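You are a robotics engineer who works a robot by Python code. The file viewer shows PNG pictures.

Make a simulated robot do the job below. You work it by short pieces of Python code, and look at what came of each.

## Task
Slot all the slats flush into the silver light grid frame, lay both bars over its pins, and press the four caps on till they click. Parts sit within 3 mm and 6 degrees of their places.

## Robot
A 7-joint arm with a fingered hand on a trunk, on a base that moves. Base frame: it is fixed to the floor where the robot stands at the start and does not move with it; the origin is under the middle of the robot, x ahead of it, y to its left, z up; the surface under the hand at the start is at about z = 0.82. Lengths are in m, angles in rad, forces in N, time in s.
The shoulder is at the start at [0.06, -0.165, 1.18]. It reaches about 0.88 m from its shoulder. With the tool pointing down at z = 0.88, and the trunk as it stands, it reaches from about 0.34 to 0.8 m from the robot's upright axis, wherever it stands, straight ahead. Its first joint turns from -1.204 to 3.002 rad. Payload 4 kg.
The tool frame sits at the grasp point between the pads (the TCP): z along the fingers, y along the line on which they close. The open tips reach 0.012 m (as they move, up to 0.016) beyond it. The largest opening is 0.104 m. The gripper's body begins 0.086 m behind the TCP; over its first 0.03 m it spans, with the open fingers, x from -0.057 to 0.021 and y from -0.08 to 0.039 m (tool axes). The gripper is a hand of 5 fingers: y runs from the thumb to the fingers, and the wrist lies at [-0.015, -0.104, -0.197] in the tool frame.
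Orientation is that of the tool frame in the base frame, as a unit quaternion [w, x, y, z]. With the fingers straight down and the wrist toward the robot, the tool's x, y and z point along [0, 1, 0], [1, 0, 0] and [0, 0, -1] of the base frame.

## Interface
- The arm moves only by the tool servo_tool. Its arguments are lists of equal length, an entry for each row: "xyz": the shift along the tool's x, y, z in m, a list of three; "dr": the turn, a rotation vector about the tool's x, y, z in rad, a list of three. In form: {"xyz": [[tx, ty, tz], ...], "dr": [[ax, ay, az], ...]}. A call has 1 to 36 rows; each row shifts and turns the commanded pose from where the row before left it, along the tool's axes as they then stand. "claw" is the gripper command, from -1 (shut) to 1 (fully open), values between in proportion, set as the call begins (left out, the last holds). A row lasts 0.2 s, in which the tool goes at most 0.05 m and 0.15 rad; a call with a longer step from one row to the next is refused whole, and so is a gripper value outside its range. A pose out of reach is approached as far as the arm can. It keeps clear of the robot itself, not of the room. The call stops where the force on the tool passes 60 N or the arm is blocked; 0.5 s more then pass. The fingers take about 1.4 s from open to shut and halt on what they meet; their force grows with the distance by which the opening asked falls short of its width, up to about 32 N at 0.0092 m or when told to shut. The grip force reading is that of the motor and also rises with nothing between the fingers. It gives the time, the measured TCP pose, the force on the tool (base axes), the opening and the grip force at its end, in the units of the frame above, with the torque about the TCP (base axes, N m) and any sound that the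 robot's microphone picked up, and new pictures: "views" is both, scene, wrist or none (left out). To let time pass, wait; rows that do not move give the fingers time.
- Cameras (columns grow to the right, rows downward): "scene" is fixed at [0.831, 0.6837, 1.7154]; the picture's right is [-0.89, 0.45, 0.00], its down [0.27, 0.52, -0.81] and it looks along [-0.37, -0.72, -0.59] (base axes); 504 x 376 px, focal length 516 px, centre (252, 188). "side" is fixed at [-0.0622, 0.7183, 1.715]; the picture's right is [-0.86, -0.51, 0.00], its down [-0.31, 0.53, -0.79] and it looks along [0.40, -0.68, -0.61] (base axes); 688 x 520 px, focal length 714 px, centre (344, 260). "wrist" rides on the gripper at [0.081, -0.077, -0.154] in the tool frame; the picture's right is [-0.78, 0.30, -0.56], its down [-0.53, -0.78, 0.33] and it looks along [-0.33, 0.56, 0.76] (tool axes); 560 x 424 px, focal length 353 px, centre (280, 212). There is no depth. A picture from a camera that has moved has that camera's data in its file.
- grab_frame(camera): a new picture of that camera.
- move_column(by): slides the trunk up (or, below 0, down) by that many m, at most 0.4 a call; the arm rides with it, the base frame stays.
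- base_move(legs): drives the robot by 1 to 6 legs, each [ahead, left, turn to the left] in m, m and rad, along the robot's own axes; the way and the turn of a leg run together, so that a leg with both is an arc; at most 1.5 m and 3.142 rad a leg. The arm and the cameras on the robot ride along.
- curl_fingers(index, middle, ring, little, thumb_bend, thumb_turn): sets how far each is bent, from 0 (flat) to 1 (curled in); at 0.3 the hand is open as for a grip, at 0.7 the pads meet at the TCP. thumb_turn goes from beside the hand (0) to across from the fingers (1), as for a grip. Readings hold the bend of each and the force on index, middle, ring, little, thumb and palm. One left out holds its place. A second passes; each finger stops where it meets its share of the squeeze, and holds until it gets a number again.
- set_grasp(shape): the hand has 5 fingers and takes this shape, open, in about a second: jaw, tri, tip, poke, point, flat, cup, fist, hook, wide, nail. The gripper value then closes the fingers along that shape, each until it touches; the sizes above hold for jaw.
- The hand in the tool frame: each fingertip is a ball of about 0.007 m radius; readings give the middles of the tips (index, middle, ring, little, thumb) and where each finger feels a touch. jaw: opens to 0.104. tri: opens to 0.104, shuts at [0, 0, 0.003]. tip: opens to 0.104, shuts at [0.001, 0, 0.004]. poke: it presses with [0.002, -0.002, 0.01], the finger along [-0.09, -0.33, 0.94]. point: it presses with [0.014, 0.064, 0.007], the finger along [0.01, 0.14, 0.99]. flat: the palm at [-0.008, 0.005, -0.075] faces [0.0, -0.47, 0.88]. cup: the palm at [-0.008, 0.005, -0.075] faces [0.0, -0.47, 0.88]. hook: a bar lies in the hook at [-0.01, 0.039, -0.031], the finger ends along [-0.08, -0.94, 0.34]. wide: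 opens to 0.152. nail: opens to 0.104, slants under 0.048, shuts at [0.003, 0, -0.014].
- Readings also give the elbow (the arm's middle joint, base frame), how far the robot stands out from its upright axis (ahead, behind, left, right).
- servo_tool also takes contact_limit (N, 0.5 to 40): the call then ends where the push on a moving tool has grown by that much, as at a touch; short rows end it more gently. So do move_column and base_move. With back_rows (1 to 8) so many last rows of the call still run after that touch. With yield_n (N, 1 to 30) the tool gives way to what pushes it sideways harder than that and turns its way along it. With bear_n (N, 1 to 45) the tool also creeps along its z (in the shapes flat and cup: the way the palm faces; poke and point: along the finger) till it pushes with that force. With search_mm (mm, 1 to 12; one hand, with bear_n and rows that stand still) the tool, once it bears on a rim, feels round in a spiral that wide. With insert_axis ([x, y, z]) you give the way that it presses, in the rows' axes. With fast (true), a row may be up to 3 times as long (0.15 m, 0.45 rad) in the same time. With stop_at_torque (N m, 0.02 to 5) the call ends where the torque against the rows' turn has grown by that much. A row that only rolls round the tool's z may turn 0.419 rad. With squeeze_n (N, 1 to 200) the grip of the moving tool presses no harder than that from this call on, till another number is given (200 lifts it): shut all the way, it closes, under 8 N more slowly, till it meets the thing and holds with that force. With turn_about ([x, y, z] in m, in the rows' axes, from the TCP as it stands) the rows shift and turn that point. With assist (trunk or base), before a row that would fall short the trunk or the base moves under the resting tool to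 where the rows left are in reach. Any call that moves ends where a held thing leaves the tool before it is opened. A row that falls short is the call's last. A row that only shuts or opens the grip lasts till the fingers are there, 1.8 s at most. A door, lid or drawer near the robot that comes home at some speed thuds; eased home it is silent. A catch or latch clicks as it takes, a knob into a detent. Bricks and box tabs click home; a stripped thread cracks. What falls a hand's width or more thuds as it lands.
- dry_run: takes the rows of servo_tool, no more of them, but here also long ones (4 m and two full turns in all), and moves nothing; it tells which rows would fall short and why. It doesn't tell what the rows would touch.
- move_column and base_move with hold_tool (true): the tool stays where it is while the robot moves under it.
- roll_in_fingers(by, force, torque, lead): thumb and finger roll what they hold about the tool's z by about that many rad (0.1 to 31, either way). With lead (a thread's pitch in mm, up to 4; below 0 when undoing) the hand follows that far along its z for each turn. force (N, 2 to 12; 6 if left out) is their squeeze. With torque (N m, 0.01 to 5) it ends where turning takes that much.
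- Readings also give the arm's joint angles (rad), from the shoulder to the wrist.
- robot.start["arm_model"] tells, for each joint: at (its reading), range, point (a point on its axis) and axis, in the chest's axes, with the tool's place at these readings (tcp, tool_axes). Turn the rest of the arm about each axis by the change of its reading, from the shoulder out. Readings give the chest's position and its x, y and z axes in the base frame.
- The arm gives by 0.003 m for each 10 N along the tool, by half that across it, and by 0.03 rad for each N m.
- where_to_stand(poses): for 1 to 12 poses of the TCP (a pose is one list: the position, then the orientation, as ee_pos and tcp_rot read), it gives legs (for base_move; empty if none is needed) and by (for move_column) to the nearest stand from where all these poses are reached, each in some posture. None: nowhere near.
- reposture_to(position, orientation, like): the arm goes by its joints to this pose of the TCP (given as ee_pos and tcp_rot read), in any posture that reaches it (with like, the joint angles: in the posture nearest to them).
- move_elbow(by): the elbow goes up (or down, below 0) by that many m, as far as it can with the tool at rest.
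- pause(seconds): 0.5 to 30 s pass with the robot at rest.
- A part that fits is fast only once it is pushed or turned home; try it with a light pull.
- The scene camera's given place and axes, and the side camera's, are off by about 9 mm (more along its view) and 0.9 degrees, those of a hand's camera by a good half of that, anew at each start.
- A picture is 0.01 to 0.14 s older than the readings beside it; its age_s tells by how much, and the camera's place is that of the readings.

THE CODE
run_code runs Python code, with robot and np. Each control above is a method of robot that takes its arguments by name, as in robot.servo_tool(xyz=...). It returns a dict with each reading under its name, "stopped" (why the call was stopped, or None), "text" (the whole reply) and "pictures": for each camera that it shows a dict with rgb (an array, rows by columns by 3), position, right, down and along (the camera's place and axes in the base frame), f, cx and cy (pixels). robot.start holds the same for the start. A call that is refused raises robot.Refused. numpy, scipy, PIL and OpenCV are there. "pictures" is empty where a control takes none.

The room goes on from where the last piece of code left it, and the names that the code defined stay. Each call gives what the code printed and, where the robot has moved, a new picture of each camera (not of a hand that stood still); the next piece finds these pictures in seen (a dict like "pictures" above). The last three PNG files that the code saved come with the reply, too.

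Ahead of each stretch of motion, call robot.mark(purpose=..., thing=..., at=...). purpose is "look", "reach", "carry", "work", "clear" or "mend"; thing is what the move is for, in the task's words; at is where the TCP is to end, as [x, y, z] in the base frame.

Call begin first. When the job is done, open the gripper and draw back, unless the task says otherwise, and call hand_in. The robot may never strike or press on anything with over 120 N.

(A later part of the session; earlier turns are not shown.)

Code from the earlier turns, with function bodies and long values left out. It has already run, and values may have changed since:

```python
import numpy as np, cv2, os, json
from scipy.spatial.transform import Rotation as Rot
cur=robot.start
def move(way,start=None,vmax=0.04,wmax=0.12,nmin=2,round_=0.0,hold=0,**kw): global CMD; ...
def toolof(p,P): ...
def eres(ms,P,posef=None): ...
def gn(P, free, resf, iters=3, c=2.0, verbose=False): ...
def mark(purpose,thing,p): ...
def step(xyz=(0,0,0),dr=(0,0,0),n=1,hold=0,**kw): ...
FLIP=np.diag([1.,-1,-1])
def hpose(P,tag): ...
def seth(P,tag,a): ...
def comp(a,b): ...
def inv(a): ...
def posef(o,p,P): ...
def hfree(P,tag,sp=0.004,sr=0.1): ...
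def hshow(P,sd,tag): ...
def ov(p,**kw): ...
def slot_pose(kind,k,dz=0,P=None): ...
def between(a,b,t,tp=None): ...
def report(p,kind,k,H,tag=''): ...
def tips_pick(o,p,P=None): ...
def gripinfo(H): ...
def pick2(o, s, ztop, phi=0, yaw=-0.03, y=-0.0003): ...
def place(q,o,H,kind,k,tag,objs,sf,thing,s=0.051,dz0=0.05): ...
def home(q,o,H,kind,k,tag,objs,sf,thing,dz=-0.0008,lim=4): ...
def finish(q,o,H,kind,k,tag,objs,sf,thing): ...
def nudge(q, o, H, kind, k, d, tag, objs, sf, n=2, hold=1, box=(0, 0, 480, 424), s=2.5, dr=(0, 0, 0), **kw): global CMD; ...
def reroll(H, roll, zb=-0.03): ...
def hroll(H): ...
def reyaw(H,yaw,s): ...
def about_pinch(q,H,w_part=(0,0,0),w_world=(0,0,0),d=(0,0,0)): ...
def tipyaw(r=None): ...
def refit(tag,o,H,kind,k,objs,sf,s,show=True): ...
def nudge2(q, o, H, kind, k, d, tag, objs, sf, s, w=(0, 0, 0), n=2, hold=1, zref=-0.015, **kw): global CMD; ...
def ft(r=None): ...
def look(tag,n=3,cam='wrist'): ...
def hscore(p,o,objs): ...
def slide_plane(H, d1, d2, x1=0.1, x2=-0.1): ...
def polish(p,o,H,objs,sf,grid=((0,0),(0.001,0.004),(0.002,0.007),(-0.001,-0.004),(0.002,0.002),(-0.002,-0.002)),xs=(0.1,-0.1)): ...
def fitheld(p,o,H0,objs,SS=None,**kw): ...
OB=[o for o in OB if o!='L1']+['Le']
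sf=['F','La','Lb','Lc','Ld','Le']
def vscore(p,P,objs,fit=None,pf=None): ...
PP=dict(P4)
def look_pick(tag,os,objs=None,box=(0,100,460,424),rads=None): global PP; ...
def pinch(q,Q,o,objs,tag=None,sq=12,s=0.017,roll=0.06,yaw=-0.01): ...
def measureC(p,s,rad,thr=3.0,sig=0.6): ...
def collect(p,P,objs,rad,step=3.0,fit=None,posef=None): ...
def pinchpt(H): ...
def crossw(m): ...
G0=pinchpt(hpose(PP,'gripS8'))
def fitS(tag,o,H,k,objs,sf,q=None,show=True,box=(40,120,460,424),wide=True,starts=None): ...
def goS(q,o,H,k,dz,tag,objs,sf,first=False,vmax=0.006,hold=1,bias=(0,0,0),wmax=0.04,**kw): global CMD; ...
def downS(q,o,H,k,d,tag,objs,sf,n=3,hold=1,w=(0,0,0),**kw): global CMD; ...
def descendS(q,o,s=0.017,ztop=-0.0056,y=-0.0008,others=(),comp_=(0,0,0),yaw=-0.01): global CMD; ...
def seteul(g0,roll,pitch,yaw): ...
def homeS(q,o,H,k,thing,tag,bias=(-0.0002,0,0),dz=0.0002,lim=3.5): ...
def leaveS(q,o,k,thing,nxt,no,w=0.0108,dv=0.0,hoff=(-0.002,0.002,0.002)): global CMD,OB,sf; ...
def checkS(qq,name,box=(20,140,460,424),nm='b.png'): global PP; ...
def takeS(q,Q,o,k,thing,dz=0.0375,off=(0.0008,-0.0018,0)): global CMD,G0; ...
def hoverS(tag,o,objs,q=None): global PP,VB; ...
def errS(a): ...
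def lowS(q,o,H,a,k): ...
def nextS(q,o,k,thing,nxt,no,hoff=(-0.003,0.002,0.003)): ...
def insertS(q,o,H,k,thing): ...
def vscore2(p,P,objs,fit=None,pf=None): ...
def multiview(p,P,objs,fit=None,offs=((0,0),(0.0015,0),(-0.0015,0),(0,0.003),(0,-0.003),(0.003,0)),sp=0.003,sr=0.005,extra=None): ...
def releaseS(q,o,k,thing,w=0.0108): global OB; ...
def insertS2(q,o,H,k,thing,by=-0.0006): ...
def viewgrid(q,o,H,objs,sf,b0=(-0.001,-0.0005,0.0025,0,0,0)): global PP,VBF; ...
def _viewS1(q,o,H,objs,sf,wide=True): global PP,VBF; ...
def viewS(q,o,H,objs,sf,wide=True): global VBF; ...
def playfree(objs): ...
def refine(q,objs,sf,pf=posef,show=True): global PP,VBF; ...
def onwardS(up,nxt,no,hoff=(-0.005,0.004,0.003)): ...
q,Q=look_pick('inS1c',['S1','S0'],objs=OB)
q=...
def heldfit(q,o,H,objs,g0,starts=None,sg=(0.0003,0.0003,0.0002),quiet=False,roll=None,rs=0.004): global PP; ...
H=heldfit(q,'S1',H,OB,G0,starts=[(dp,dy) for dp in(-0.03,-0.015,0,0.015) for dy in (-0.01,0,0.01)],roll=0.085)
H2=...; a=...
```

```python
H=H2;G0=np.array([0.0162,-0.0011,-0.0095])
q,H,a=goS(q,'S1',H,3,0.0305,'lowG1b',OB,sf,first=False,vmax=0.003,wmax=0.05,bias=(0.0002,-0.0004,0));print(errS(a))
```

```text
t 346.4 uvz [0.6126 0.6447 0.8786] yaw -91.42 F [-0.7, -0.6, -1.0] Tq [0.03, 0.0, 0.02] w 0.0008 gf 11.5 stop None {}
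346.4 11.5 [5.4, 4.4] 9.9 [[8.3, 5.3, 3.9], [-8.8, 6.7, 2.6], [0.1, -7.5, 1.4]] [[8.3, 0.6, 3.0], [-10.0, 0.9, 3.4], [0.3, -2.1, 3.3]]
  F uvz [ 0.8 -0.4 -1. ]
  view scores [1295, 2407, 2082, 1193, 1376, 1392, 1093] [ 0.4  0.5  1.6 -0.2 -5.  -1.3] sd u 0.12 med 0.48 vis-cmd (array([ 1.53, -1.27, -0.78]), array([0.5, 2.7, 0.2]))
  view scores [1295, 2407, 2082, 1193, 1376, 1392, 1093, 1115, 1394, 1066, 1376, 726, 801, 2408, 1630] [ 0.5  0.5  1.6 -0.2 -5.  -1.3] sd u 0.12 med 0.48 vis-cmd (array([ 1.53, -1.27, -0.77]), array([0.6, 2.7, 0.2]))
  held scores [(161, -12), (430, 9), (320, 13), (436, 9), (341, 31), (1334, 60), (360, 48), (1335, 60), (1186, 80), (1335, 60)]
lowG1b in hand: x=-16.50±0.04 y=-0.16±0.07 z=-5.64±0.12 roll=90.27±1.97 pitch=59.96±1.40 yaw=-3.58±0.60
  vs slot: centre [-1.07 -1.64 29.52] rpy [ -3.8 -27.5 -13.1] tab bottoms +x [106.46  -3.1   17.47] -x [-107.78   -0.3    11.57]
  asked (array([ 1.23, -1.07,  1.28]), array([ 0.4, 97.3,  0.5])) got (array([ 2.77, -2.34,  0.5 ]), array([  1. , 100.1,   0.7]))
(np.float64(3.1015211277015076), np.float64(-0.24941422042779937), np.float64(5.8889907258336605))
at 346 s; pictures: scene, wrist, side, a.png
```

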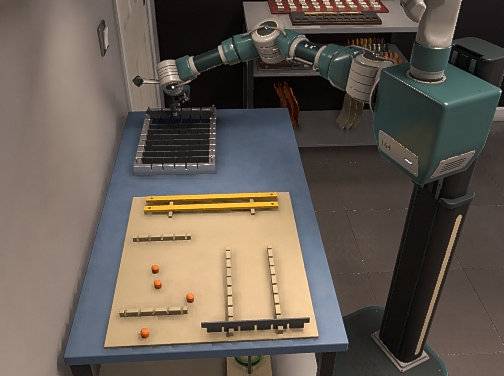

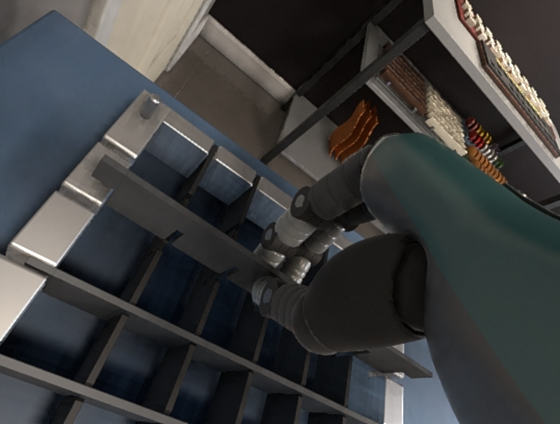

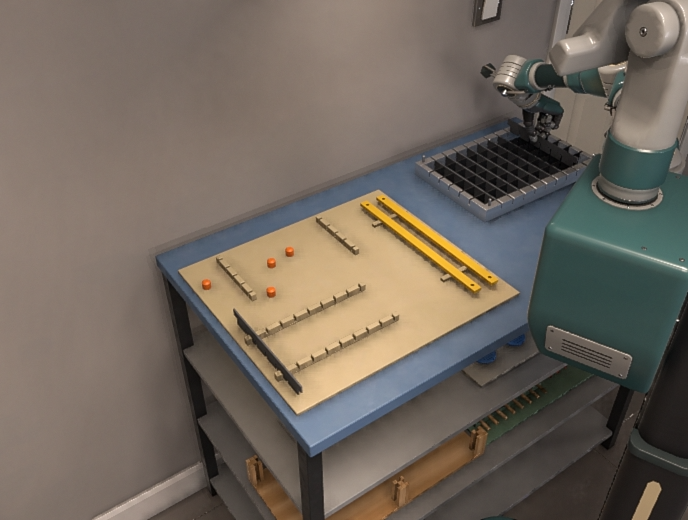

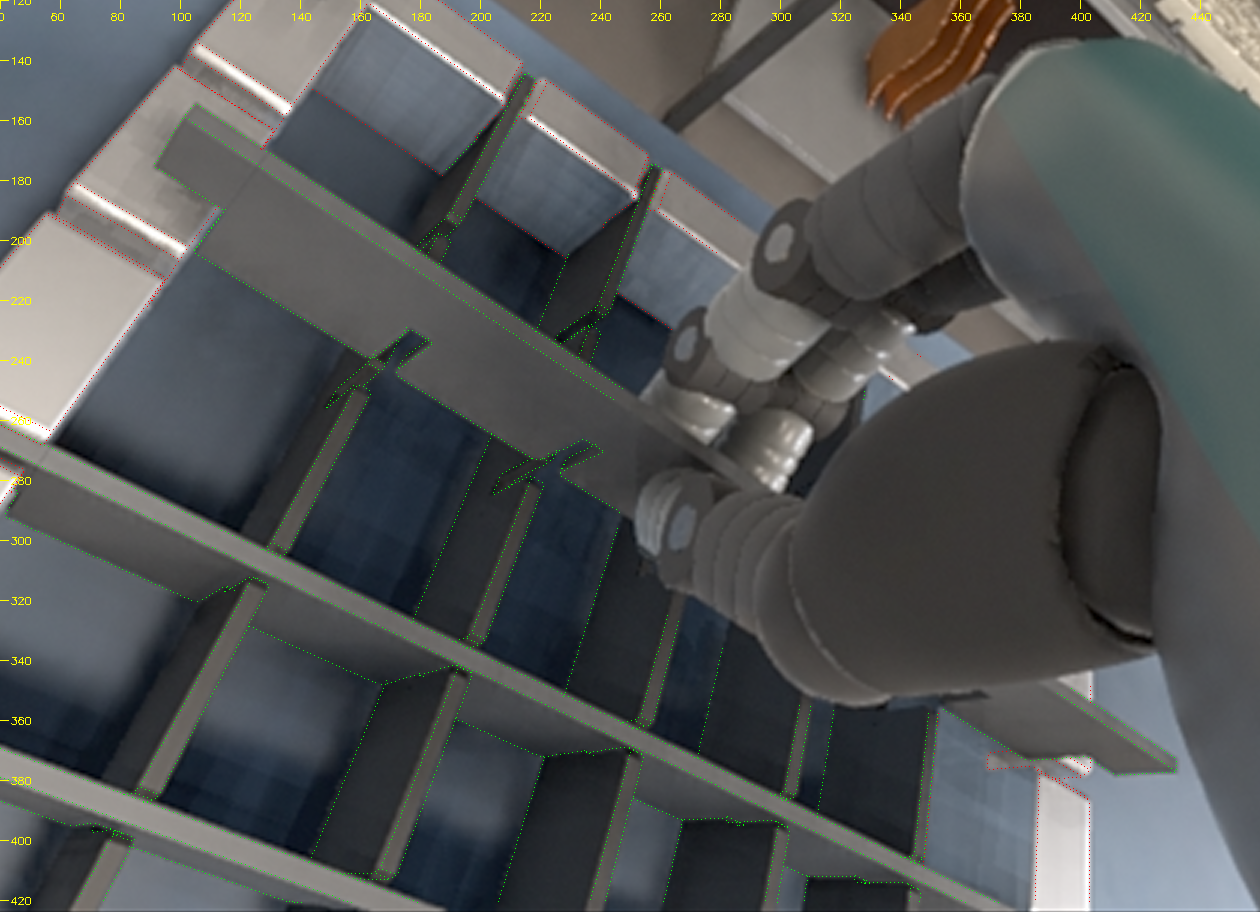

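```python
q,H,a,ok=insertS2(q,'S1',H,3,'eighth short slat',by=-0.0005);print(ok)
```

```text
t 348.0 uvz [0.6118 0.6467 0.868 ] yaw -90.77 F [0.3, -0.3, -0.4] Tq [0.03, 0.02, 0.01] w 0.0008 gf 12.1 stop None {}
348.0 12.1 [5.5, 4.5] 10.0 [[8.3, 5.3, 3.9], [-8.8, 6.7, 2.6], [0.1, -7.5, 1.4]] [[7.8, 1.1, 3.4], [-9.5, 1.3, 2.9], [-0.4, -2.0, 2.6]]
  F uvz [ 0.2  0.4 -0.4]
  view scores [2402, 2407, 2374, 2434, 2402, 2395, 2407] [-0.4 -0.5  1.5  0.4 -5.3 -1.2] sd u 0.10 med 0.49 vis-cmd (array([-0.41,  0.61,  2.41]), array([ 0.3,  1. , -4.5]))
  view scores [2402, 2407, 2374, 2434, 2402, 2395, 2407, 2496, 2403, 2407, 820, 1498, 760, 1852, 2377] [-0.6 -0.6  1.6  0.8 -6.4 -0.7] sd u 0.10 med 0.46 vis-cmd (array([-0.47,  0.62,  2.48]), array([ 0.7, -0.1, -4. ]))
  held scores [(444, 16), (1279, 68), (1125, 63), (1280, 68), (1275, 68), (1281, 68), (1281, 68), (1281, 68), (1281, 68), (1274, 69)]
mouthG1 in hand: x=-16.66±0.04 y=-0.21±0.07 z=-5.51±0.12 roll=88.53±1.99 pitch=67.70±1.39 yaw=-2.06±0.62
  vs slot: centre [ 0.45  0.12 20.55] rpy [-5.7 -8.6 -4.7] tab bottoms +x [107.75  -0.47   6.47] -x [-106.58    0.55    4.63]
  asked (array([ -1.38,   0.93, -11.77]), array([-27.5,   0.4,  13. ])) got (array([-1.85,  1.56, -9.28]), array([-26.8,   0.4,   9.1]))
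(np.float64(0.544315695185237), np.float64(0.7106327537730617), np.float64(1.835481461093018))
t 350.0 uvz [0.6109 0.647  0.8485] yaw -90.29 F [1.9, 0.4, 1.3] Tq [-0.01, 0.07, -0.01] w 0.0001 gf 12.2 stop None {}
350.0 12.2 [5.9, 6.4] 10.5 [[8.5, 5.8, 4.0], [-8.8, 6.7, 2.6], [0.3, -7.0, 2.7]] [[7.7, 0.5, 2.9], [-9.1, 1.9, 2.4], [-0.4, -1.6, 2.3]]
  F uvz [-1.1  1.6  1.3]
  view scores [2399, 2397, 2433, 2400, 2399, 2399, 2399] [-4.   0.4  1.2 -3.9 -4.4 -0.3] sd u 0.17 med 0.19 vis-cmd (array([-3.35,  0.07, -0.18]), array([-3.5,  2.4,  3.3]))
  view scores [2399, 2397, 2433, 2400, 2399, 2399, 2399, 2399, 2399, 2400, 2400, 1511, 1112, 1843, 1521] [-4.   0.4  1.2 -3.9 -4.4 -0.3] sd u 0.17 med 0.19 vis-cmd (array([-3.35,  0.07, -0.18]), array([-3.5,  2.4,  3.3]))
  held scores [(267, 32), (544, 39), (544, 39), (778, 66), (778, 66), (778, 66), (778, 66), (778, 66), (778, 66), (462, 104)]
homeG1 in hand: x=-16.24±0.08 y=-0.16±0.09 z=-5.66±0.16 roll=82.39±2.34 pitch=65.51±2.10 yaw=-0.31±1.03
  vs slot: centre [0.47 3.34 0.51] rpy [-9.6 -3.   1.3] tab bottoms +x [107.68   3.33 -14.16] -x [-106.66    3.05  -14.82]
  asked (array([-1.000e-02, -4.600e-01, -2.005e+01]), array([-0. , -0. ,  4.7])) got (array([ -3.36,  -0.39, -20.24]), array([-3.5,  2.4,  8. ]))
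(np.float64(3.333391178597554), np.float64(0.5584203540018218), np.float64(0.6512041464245104))
True
at 350 s; pictures: scene, wrist, side, a.png
```

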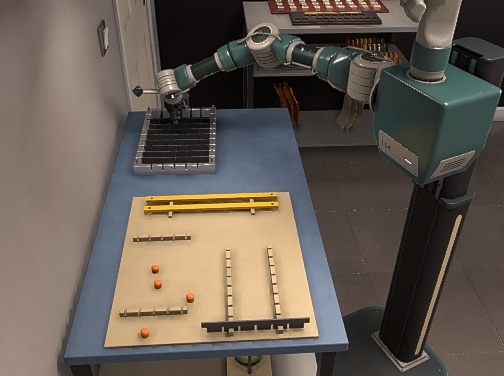

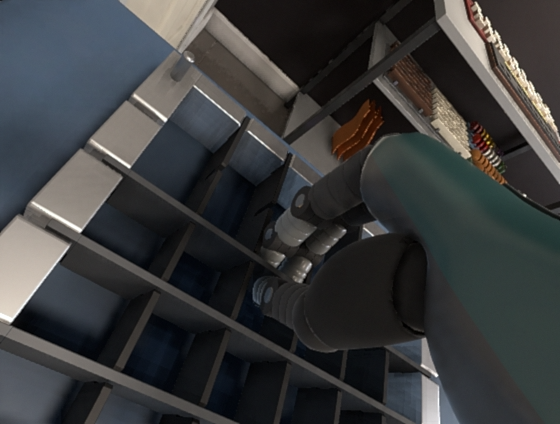

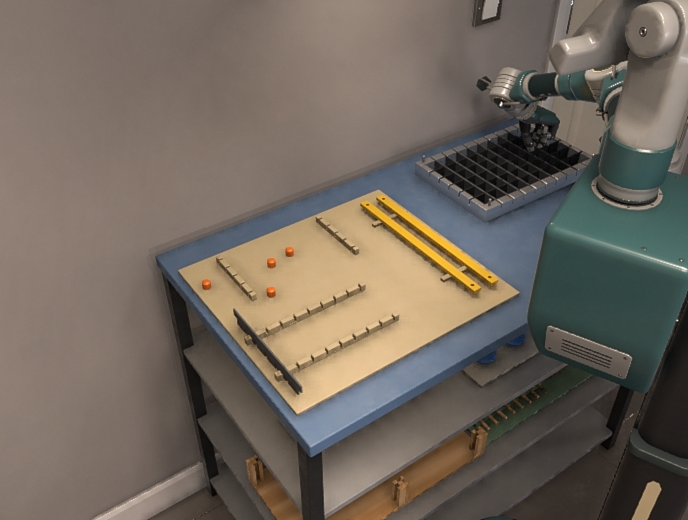

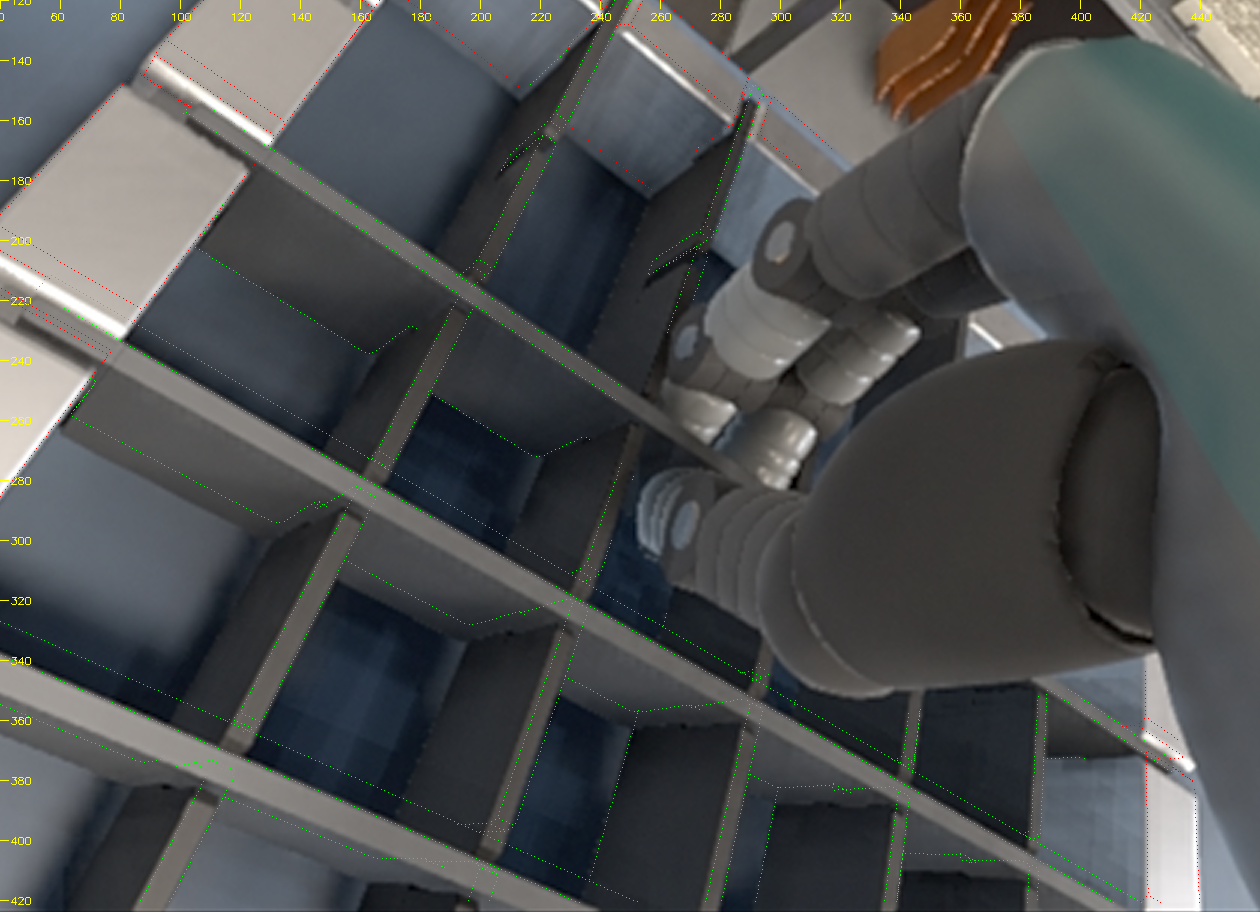

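```python
VBF=np.array([-0.0008,0.0002,0.0014,0,-0.004,-0.001])
r,qq,up=releaseS(q,'S1',3,'eighth short slat');up=(up[0]+[0.003,0,0],up[1]);CMD=up
```

```text
t 351.2 uvz [0.6106 0.6471 0.8481] yaw -90.18 F [1.1, -0.2, -1.1] Tq [-0.02, 0.0, 0.01] w 0.0096 gf 0.0 stop None {}
351.2 0.0 [0.1, 1.6] 0.0 [[7.7, 10.9, 4.1], [-9.2, 12.2, 3.8], [0.0, -11.7, 3.0]] [[-14.9, 13.4, 2.4]]
t 352.7 uvz [0.6129 0.6466 0.8861] yaw -90.29 F [0.7, 0.5, 0.4] Tq [0.0, 0.03, 0.0] w 0.011 gf 0.1 stop None {}
   Sf7 top edge offset px (+ = higher) at 0.06 0.12 -0.78 109
   Sf7 top edge offset px (+ = higher) at 0.02 0.06 -0.2 70
   Sf7 top edge offset px (+ = higher) at -0.12 -0.02 -0.13 31
at 353 s; pictures: scene, wrist, side, c.png
```

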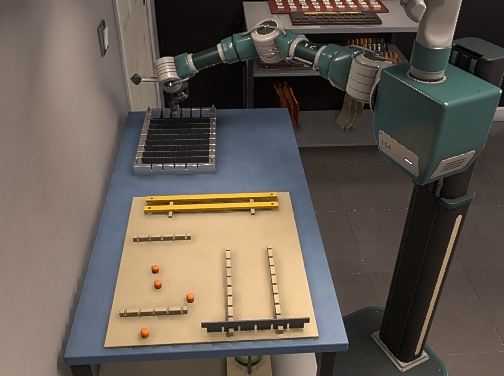

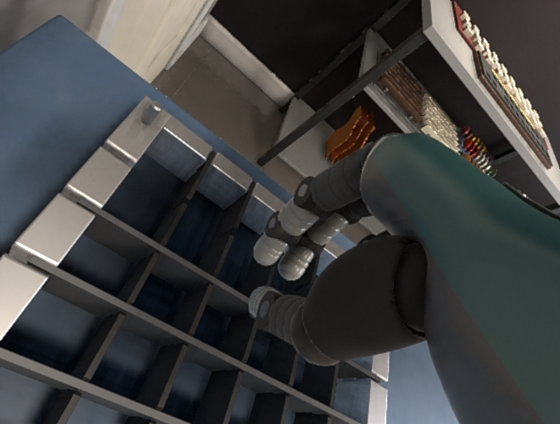

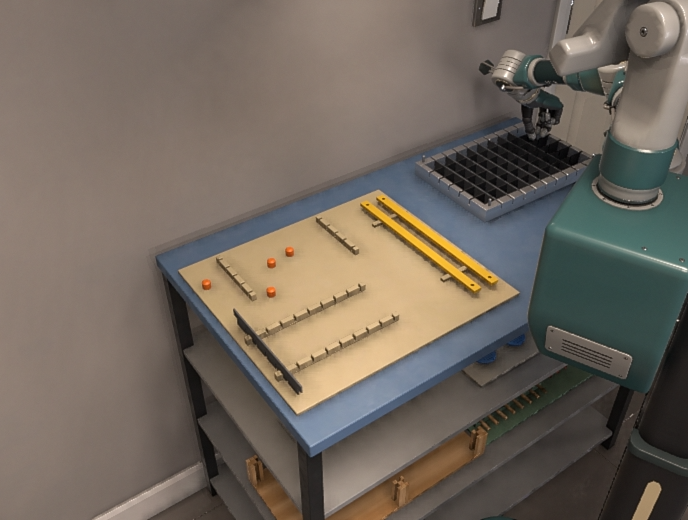

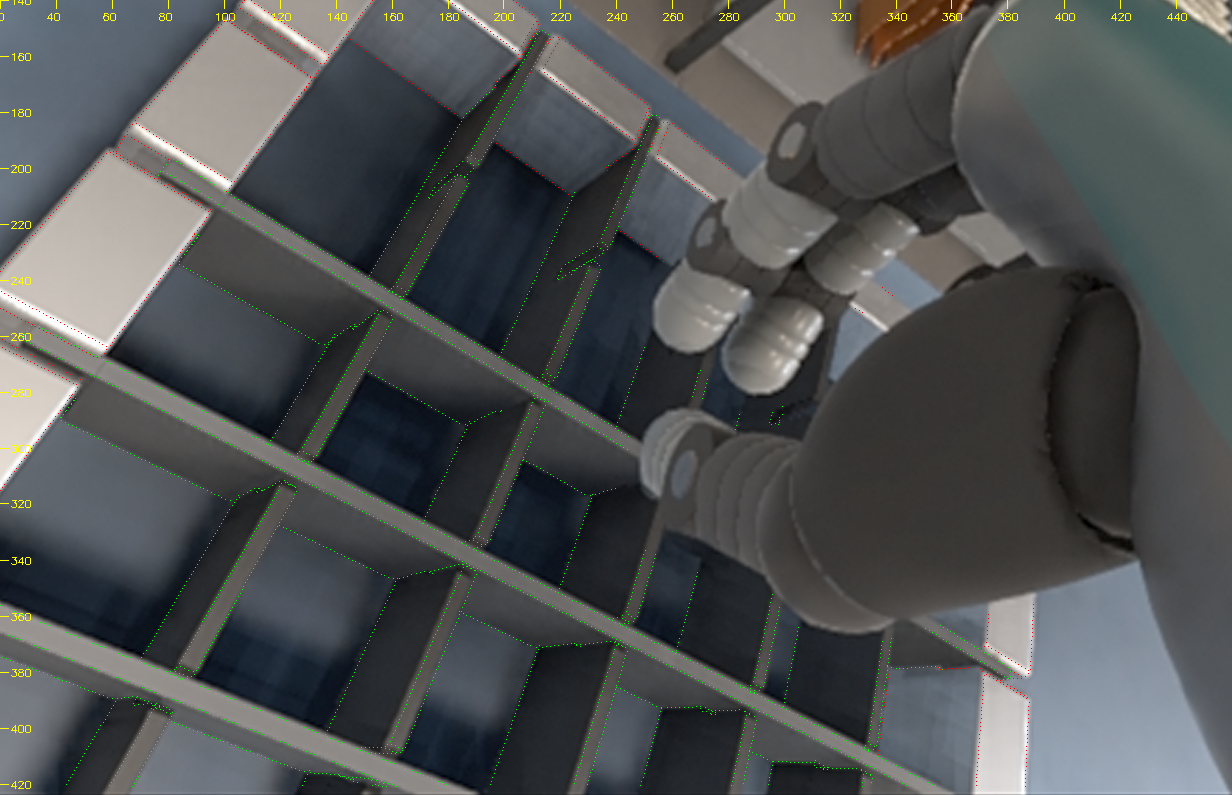

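```python
def onwardS(up,nxt,no,hoff=(-0.005,0.007,0.001)):
    hv=pick2(no,0.017,0.021,yaw=-0.015);hv=(hv[0]+hoff,hv[1]);mark('reach',nxt,pick2(no,0.017,-0.0058,yaw=-0.015)[0])
    m1=between(up,hv,0.12,0.12);m1=(np.r_[m1[0][:2],0.912],m1[1]);m2=between(up,hv,0.95,0.93);m2=(np.r_[m2[0][:2],0.900],m2[1])
    r=move([m1,m2,hv],round_=1.5,hold=1);print(r['joint angles'],r['grip_width'])
    if r['stopped']: return None
    q=hoverS('hov'+no,no,OB);t=tips_pick(no,q);return q
q=onwardS(up,'ninth short slat','S0')
```

```text
t 359.0 uvz [-0.2623  0.4457  0.8816] yaw -90.30 F [-0.1, 0.2, 1.4] Tq [0.01, -0.03, 0.01] w 0.0111 gf 0.1 stop None {}
[1.47, -0.375, -1.838, 0.59, -1.566, 1.995, -0.208] 0.0111
  view scores [(1097, 1.0), (380, 3.1), (1097, 1.0), (1097, 1.0), (1097, 1.0), (465, 4.2)]
  S0 moved du 0.34 dv -0.32 dyaw 4.2 roll 5.4 n [123]
view [ 1.  -3.9 -1.1  4.4 -1.7  1.2] vis-cmd (array([ 3.58, -6.44, -0.81]), array([ 3.9, -1.5,  7. ])) med 0.13
[[ 25.8  10.7  17.2]
 [  8.9  10.5  17.1]
 [ 17.9 -14.2  17.7]]
at 359 s; pictures: scene, wrist, side, a.png
```

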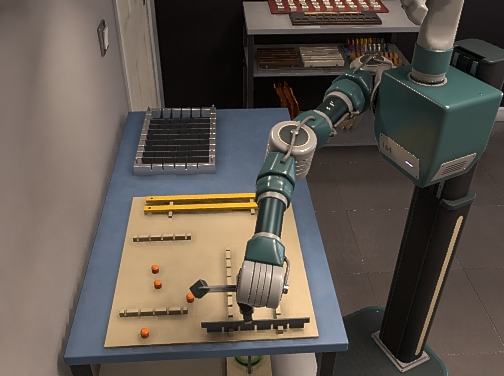

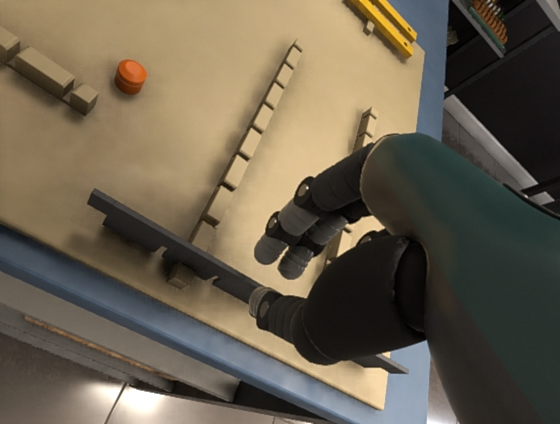

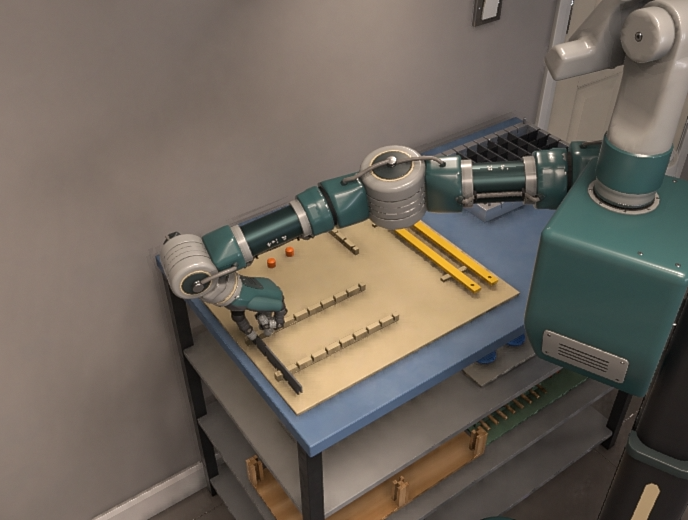

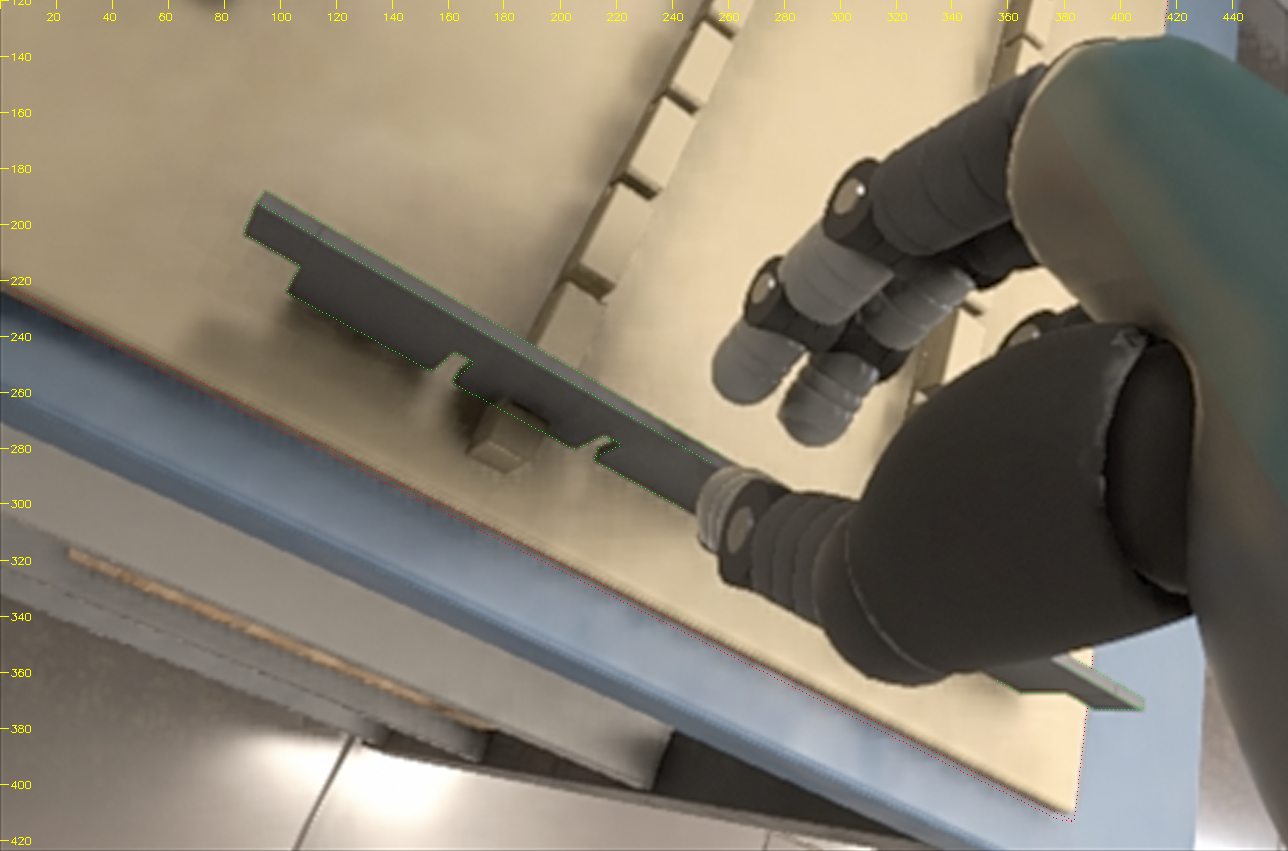

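```python
q,Q=descendS(q,'S0',s=0.0172,ztop=-0.0045,others=[],comp_=(-0.0003,-0.0008,0),yaw=-0.015)
```

```text
t 361.0 uvz [-0.2596  0.4446  0.8553] yaw -90.30 F [0.1, -0.6, -0.5] Tq [-0.02, 0.0, -0.01] w 0.0111 gf 0.1 stop None {}
  view scores [(1211, 1.7), (1211, 1.7), (470, -1.8), (1211, 1.7), (528, -0.3), (485, 3.1)]
vis-cmd (array([2.09, 0.51, 0.18]), array([-1.1,  0.3,  0.1])) view [1.7, -3.1, -1.2, 2.6, -2.2, 6.0] med 0.13
  S0 moved du 0.25 dv -0.10 dyaw 0.7 roll 9.3
[[ 24.8  14.5  -8.5]
 [  7.9  14.2  -8.7]
 [ 16.9 -10.4  -8.1]]
  asked (array([  1.89,  -1.49, -25.69]), array([0., 0., 0.])) got (array([  3.98,  -0.98, -25.52]), array([-1.1,  0.3,  0.1]))
at 361 s; pictures: scene, wrist, side, a.png
```

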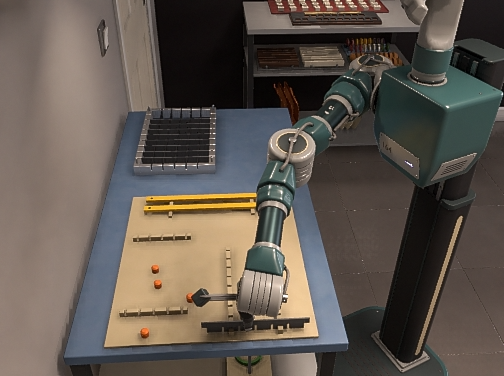

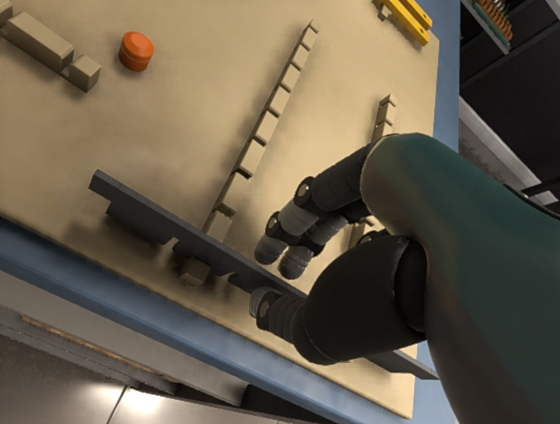

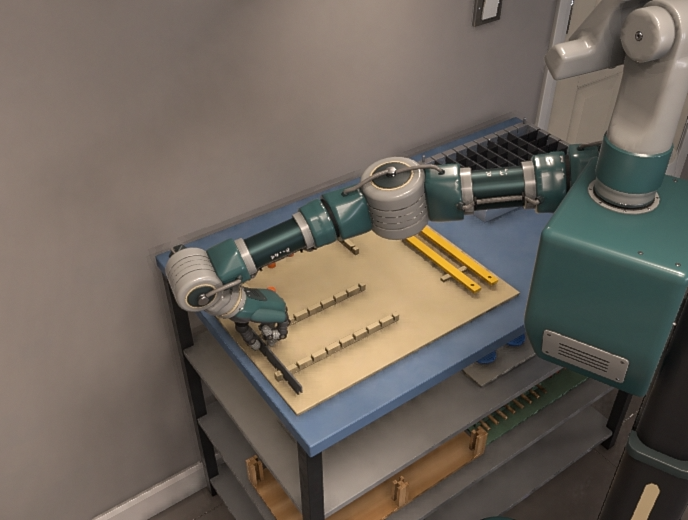

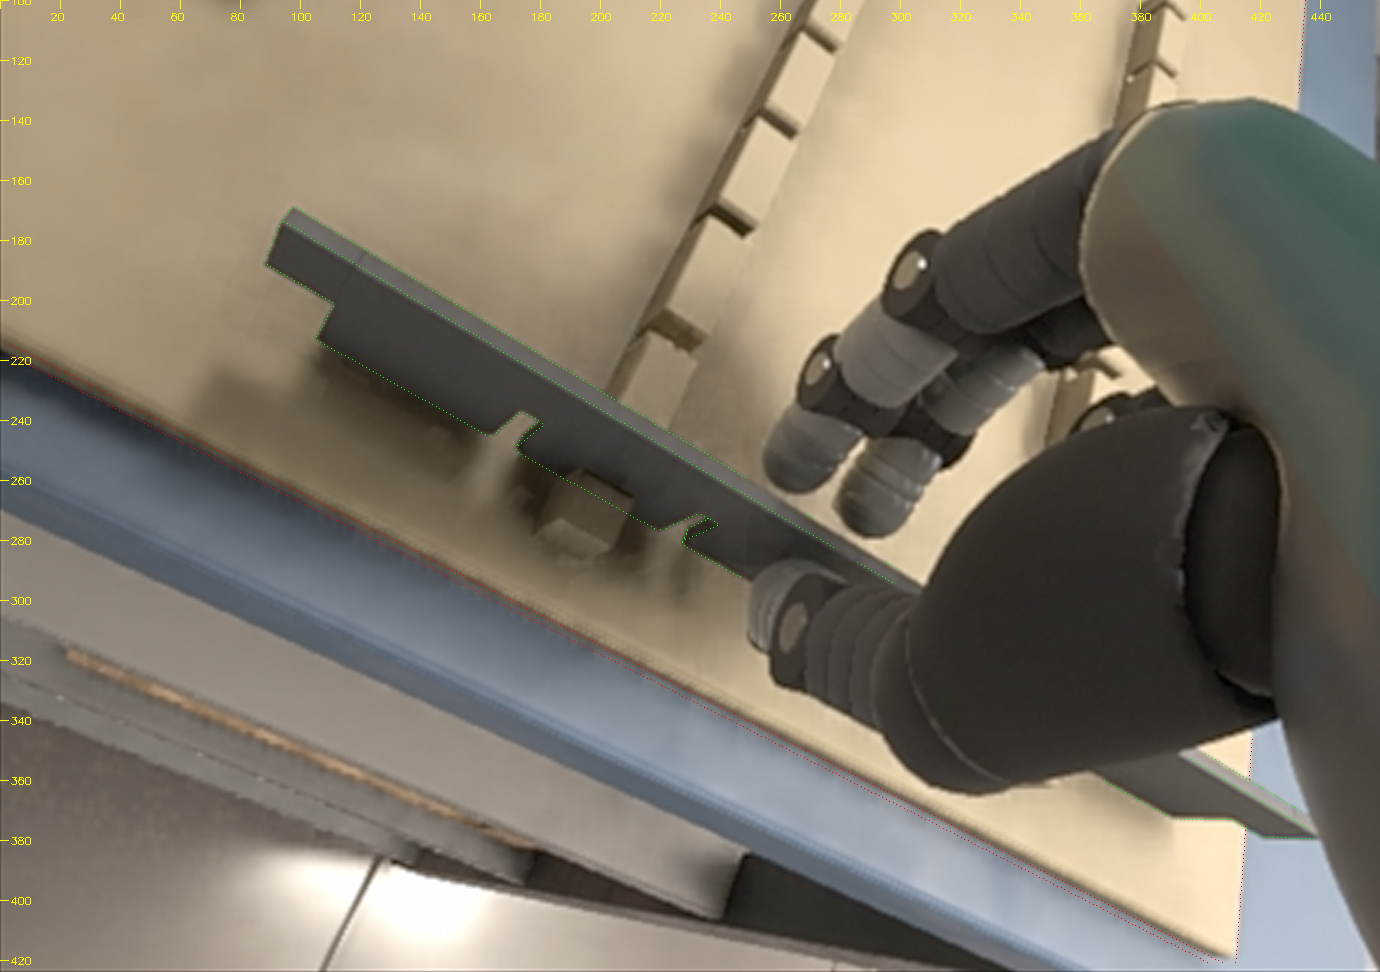

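```python
step((0.0003,-0.0012,0.0012))
def takeS(q,Q,o,k,thing,dz=0.0375,off=(0.0008,-0.0018,0)):
    global G0,CMD
    q,H=pinch(q,Q,o,OB);G0=pinchpt(H)
    if G0[2]>-0.007 or cur['finger forces'][4]<7: return q,H,None
    G0=G0+[-0.0001,-0.0002,-0.0002];H=reroll(H,0.07,-0.009)
    now=toolof(q,PP);mark('carry',thing,comp(slot_pose('S',k,0),inv(H))[0]);up=(now[0]+[0,0,0.05],now[1])
    r=move([(now[0]+[0,0,0.02],now[1]),up],start=now,vmax=0.02);ft()
    if r['stopped']: return q,H,None
    q=look('up'+o);q['held']=o;q['htag']=q['tag'];q['colour']=[o]
    H=heldfit(q,o,H,OB,G0,starts=[(dp,dy) for dp in (-0.02,0,0.025,0.05) for dy in (-0.025,-0.01,0.005)],sg=(0.0005,0.001,0.001),rs=0.02);gripinfo(H);G0=pinchpt(H);ov(q,objs=[o],box=(40,120,460,424),s=2.5,name='b.png')
    tg=comp(slot_pose('S',k,dz),inv(H));tg=(tg[0]+off,tg[1])
    m1=between(up,tg,0.15,0.12);m1=(np.r_[m1[0][:2],0.922],m1[1]);m2=between(up,tg,0.95,0.93);m2=(np.r_[m2[0][:2],0.915],m2[1])
    r=move([m1,m2,tg],vmax=0.036,wmax=0.1,round_=1.5,hold=2);print(r['joint angles']);ft()
    if r['stopped']: return q,H,None
    q=look('hovG'+o[1]);viewS(q,o,H,OB,sf,True)
    H=heldfit(q,o,H,OB,G0,starts=[(dp,dy) for dp in (-0.02,0,0.02,0.04) for dy in (-0.04,-0.02,0,0.02)],sg=(0.0005,0.001,0.001),rs=0.01);gripinfo(H);G0=pinchpt(H)
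    a=report(q,'S',k,H);ov(q,objs=OB,box=(40,120,460,424),s=3,name='a.png');return q,H,a
q,H,a=takeS(q,Q,'S0',4,'ninth short slat',off=(0.0045,-0.002,0.004))
print(errS(a) if a else None)
```

```text
t 361.6 uvz [-0.26    0.4457  0.8554] yaw -90.19 F [-0.7, -0.6, -0.3] Tq [0.01, 0.03, -0.03] w 0.0111 gf 0.0 stop None {}
t 363.1 uvz [-0.2601  0.4457  0.8554] yaw -90.19 F [0.6, 0.0, 0.2] Tq [0.01, -0.03, 0.04] w 0.0009 gf 12.0 stop None {}
363.1 12.0 [4.8, 5.1] 10.0 [[8.1, 7.1, 4.2], [-8.5, 6.8, 3.0], [0.7, -5.9, 1.7]] [[8.3, 2.0, 3.3], [-9.5, 1.8, 3.5], [0.8, -0.7, 2.7]]
  view scores [(1018, 0.8), (1018, 0.8), (1018, 0.8), (1018, 0.8), (1018, 0.8), (1018, 0.8)]
gripS0 in hand: x=-17.13±0.08 y=-0.25±0.14 z=-4.53±0.27 roll=6.12±2.34 pitch=5.53±3.07 yaw=-11.25±1.41
  view 0.8±2.7 -0.3±1.8 1.2±1.4 1.1±3.3 2.2±2.0 0.4±2.5 | vis-cmd (array([-2.3 ,  3.94,  1.59]), array([-2.5,  5. , -3.9])) {'S0wr': 212, 'B0wr': 32, 'B1wr': 18, 'Twr': 53} med 0.08
  pinch point in part frame (s, side, height) [17.1 -0.5 -7.6]
t 364.6 uvz [-0.2625  0.4457  0.905 ] yaw -90.19 F [-0.6, 0.8, -0.6] Tq [0.0, 0.02, 0.0] w 0.0009 gf 12.8 stop None {}
364.6 12.8 [5.2, 4.8] 9.9 [[8.1, 7.1, 4.2], [-8.5, 6.8, 3.0], [0.7, -5.9, 1.7]] [[8.3, 1.8, 2.6], [-9.1, 1.6, 2.6], [-0.4, -1.1, 2.5]]
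  held scores [(218, 0), (522, -31), (447, -36), (371, 14), (525, -30), (451, -37), (371, 15), (745, 6), (746, 6), (756, 8), (754, 8), (1207, -5)]
upS0 in hand: x=-16.85±0.04 y=1.18±0.08 z=-6.43±0.14 roll=77.91±2.36 pitch=-4.93±1.63 yaw=4.35±0.68
  pinch point in part frame (s, side, height) [16.9  0.5 -9.4]
t 371.5 uvz [0.6479 0.6423 0.8885] yaw -90.09 F [0.0, 0.6, 0.3] Tq [0.03, 0.0, 0.01] w 0.0019 gf 12.2 stop None {}
[1.731, 1.395, -2.175, 0.916, -2.04, 1.236, -1.429]
371.5 12.2 [5.1, 5.1] 10.2 [[8.1, 6.0, 3.3], [-7.8, 7.4, 4.5], [-0.7, -8.3, 2.1]] [[8.6, 0.9, 2.7], [-8.5, 2.0, 2.3], [0.0, -2.0, 3.1]]
  view scores [2055, 2055, 829, 1500, 2055, 2055, 2055, 2055, 2055, 2055, 2055, 1130, 755, 938, 830] [-0.9  0.   1.3  1.  -3.5 -2.1] sd u 0.17 med 0.51 vis-cmd (array([-0.41, -0.92, -1.44]), array([ 0.5, -6.1,  0.4]))
  held scores [(888, 31), (730, 67), (730, 67), (277, -5), (730, 67), (887, 30), (427, 78), (278, 7), (730, 67), (1076, 69), (424, 78), (299, 12), (730, 67), (422, 79), (421, 77), (332, 59)]
hovG0 in hand: x=-16.75±0.07 y=1.51±0.11 z=-6.13±0.21 roll=77.41±2.62 pitch=69.02±5.62 yaw=-61.93±2.78
  pinch point in part frame (s, side, height) [ 16.1  -0.3 -10.3]
  vs slot: centre [-2.78 -4.44 39.78] rpy [ -7.  -68.7  72.7] tab bottoms +x [104.89   3.3   32.17] -x [-108.38  -12.23   17.46]
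(np.float64(12.220462503249113), np.float64(-0.7128485671584577), np.float64(14.683463945055829))
at 371 s; pictures: scene, wrist, side, b.png, a.png
```

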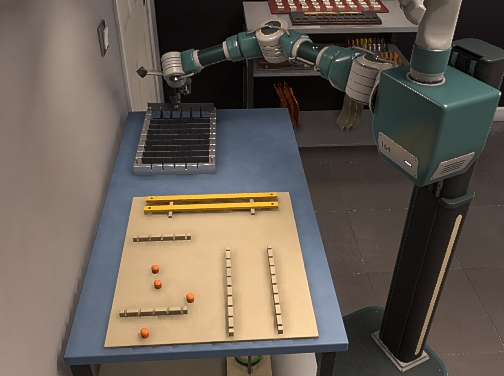

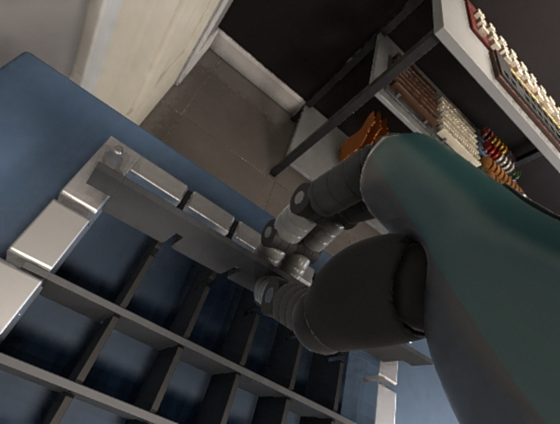

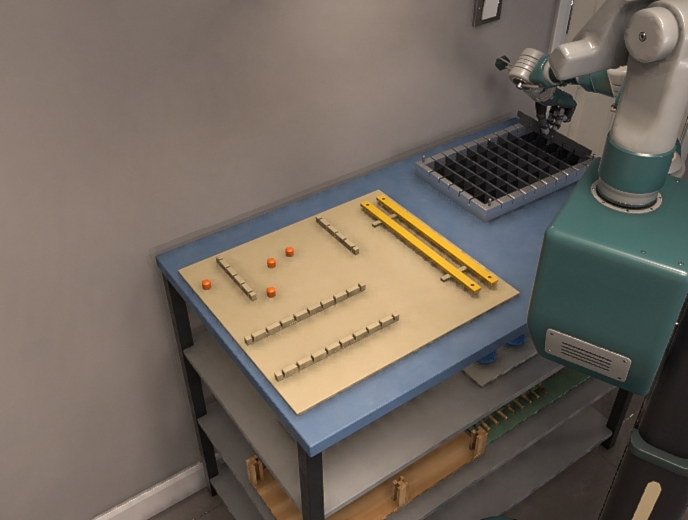

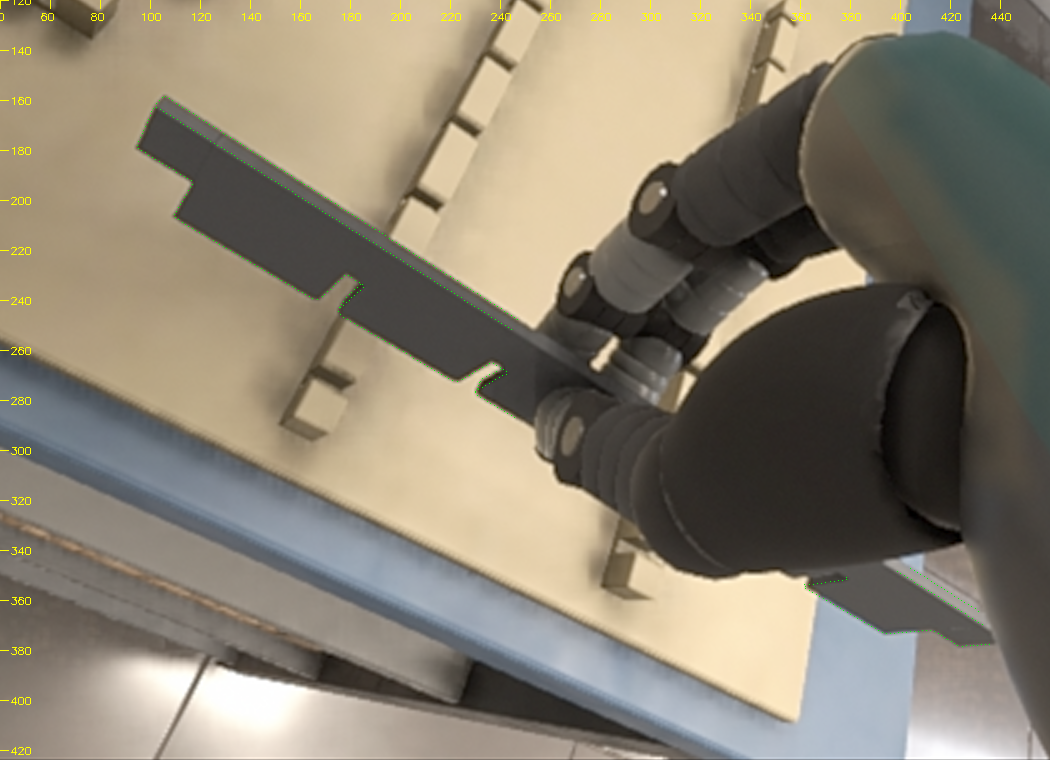

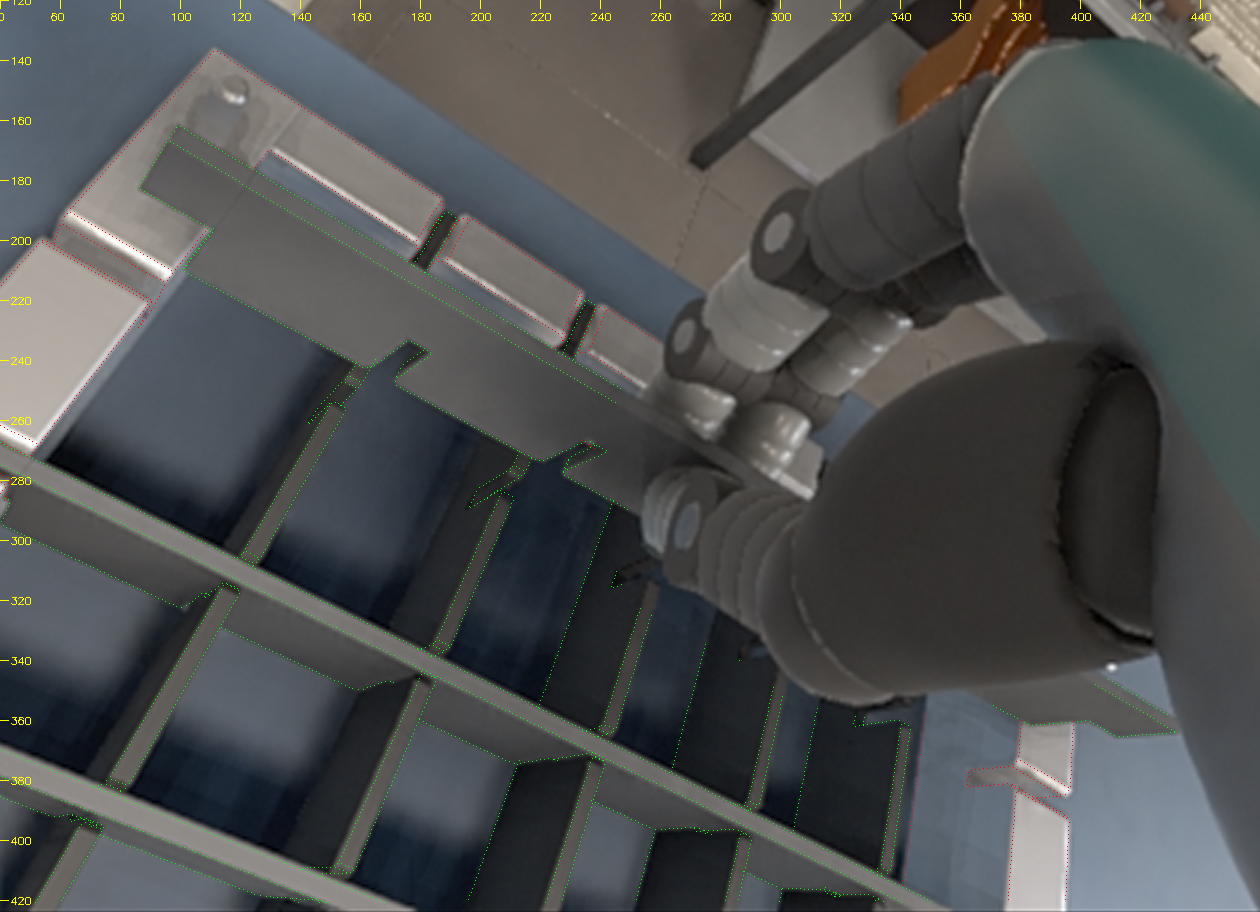

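```python
H=heldfit(q,'S0',H,OB,G0,starts=[(dp,dy) for dp in (-0.015,0,0.015) for dy in (-0.008,0,0.008)],sg=(0.0005,0.001,0.001),rs=0.01);gripinfo(H);G0=pinchpt(H);a=report(q,'S',4,H)
ST2=[(dp,dy) for dp in (-0.02,0,0.02) for dy in (-0.025,0,0.025)]+[(0,0.045),(0,-0.045),(-0.04,0),(-0.04,0.04)]
def fitS(tag,o,H,k,objs,sf,q=None,show=True,box=(40,120,460,424),wide=True,starts=None):
    if q is None: q=look(tag)
    viewS(q,o,H,objs,sf,False);H=heldfit(q,o,H,objs,G0,starts=ST2,sg=(0.0005,0.0007,0.0005),rs=0.008);a=report(q,'S',k,H)
    if show: ov(q,objs=objs,box=box,s=3,name='a.png')
    return q,H,a
def viewS(q,o,H,objs,sf,wide=True):
    global VBF
    vb=VBF.copy();s=_viewS1(q,o,H,objs,sf,wide)
    if not wide and s<1900: VBF=vb;_viewS1(q,o,H,objs,sf,True)
q,H,a=goS(q,'S0',H,4,0.0325,'lowG0',OB,sf,first=True,vmax=0.003,bias=(-0.0004,-0.0012,0));print(errS(a))
```

```text
held scores [(1214, 68), (1214, 68), (1214, 68), (1214, 68), (1214, 68), (1214, 68), (1214, 68), (1214, 68), (1214, 68)]
hovG0 in hand: x=-16.69±0.04 y=1.35±0.09 z=-6.41±0.17 roll=76.13±2.37 pitch=67.92±1.78 yaw=-61.06±0.71
  pinch point in part frame (s, side, height) [ 16.1  -0.5 -10.5]
  vs slot: centre [-2.72 -4.25 40.04] rpy [ -8.3 -67.7  71.7] tab bottoms +x [104.95   3.36  32.32] -x [-108.35  -11.96   17.83]
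t 373.0 uvz [0.6463 0.6454 0.881 ] yaw -93.93 F [-0.7, 0.9, -0.5] Tq [0.0, 0.02, -0.01] w 0.002 gf 11.9 stop None {}
373.0 11.9 [5.2, 4.9] 10.2 [[7.6, 6.4, 3.2], [-7.4, 7.3, 2.3], [-0.7, -8.3, 2.1]] [[8.4, 0.8, 2.8], [-7.9, 2.3, 3.1], [0.2, -0.6, 2.6]]
  F uvz [-0.5 -1.  -0.5]
  view scores [2222, 1265, 2193, 1893, 2205, 2210, 2222] [-2.3 -0.5  3.   3.  -3.  -1.1] sd u 0.15 med 0.47 vis-cmd (array([-1.29,  0.91,  2.05]), array([ 3.2, -0. ,  1.2]))
  held scores [(237, 9), (164, 74), (1318, 61), (352, 87), (1075, 75), (1318, 61), (274, 88), (1317, 61), (1318, 61), (1315, 61), (262, 19), (168, 80), (1318, 61)]
lowG0 in hand: x=-16.55±0.04 y=1.03±0.09 z=-6.55±0.15 roll=80.38±2.37 pitch=60.74±1.73 yaw=-33.07±0.73
  vs slot: centre [ 0.64  0.52 34.6 ] rpy [ -5.8   1.6 -27.3] tab bottoms +x [107.75  -2.49  19.44] -x [-106.51    3.36   19.77]
  asked (array([-1.94,  1.9 , -8.66]), array([-67.5,  -1.8, -71.8])) got (array([-3.23,  2.81, -6.61]), array([-64.3,  -1.7, -70.7]))
(np.float64(3.351636982389694), np.float64(0.5902997789246461), np.float64(-0.3385109021944964))
at 373 s; pictures: scene, wrist, side, a.png
```

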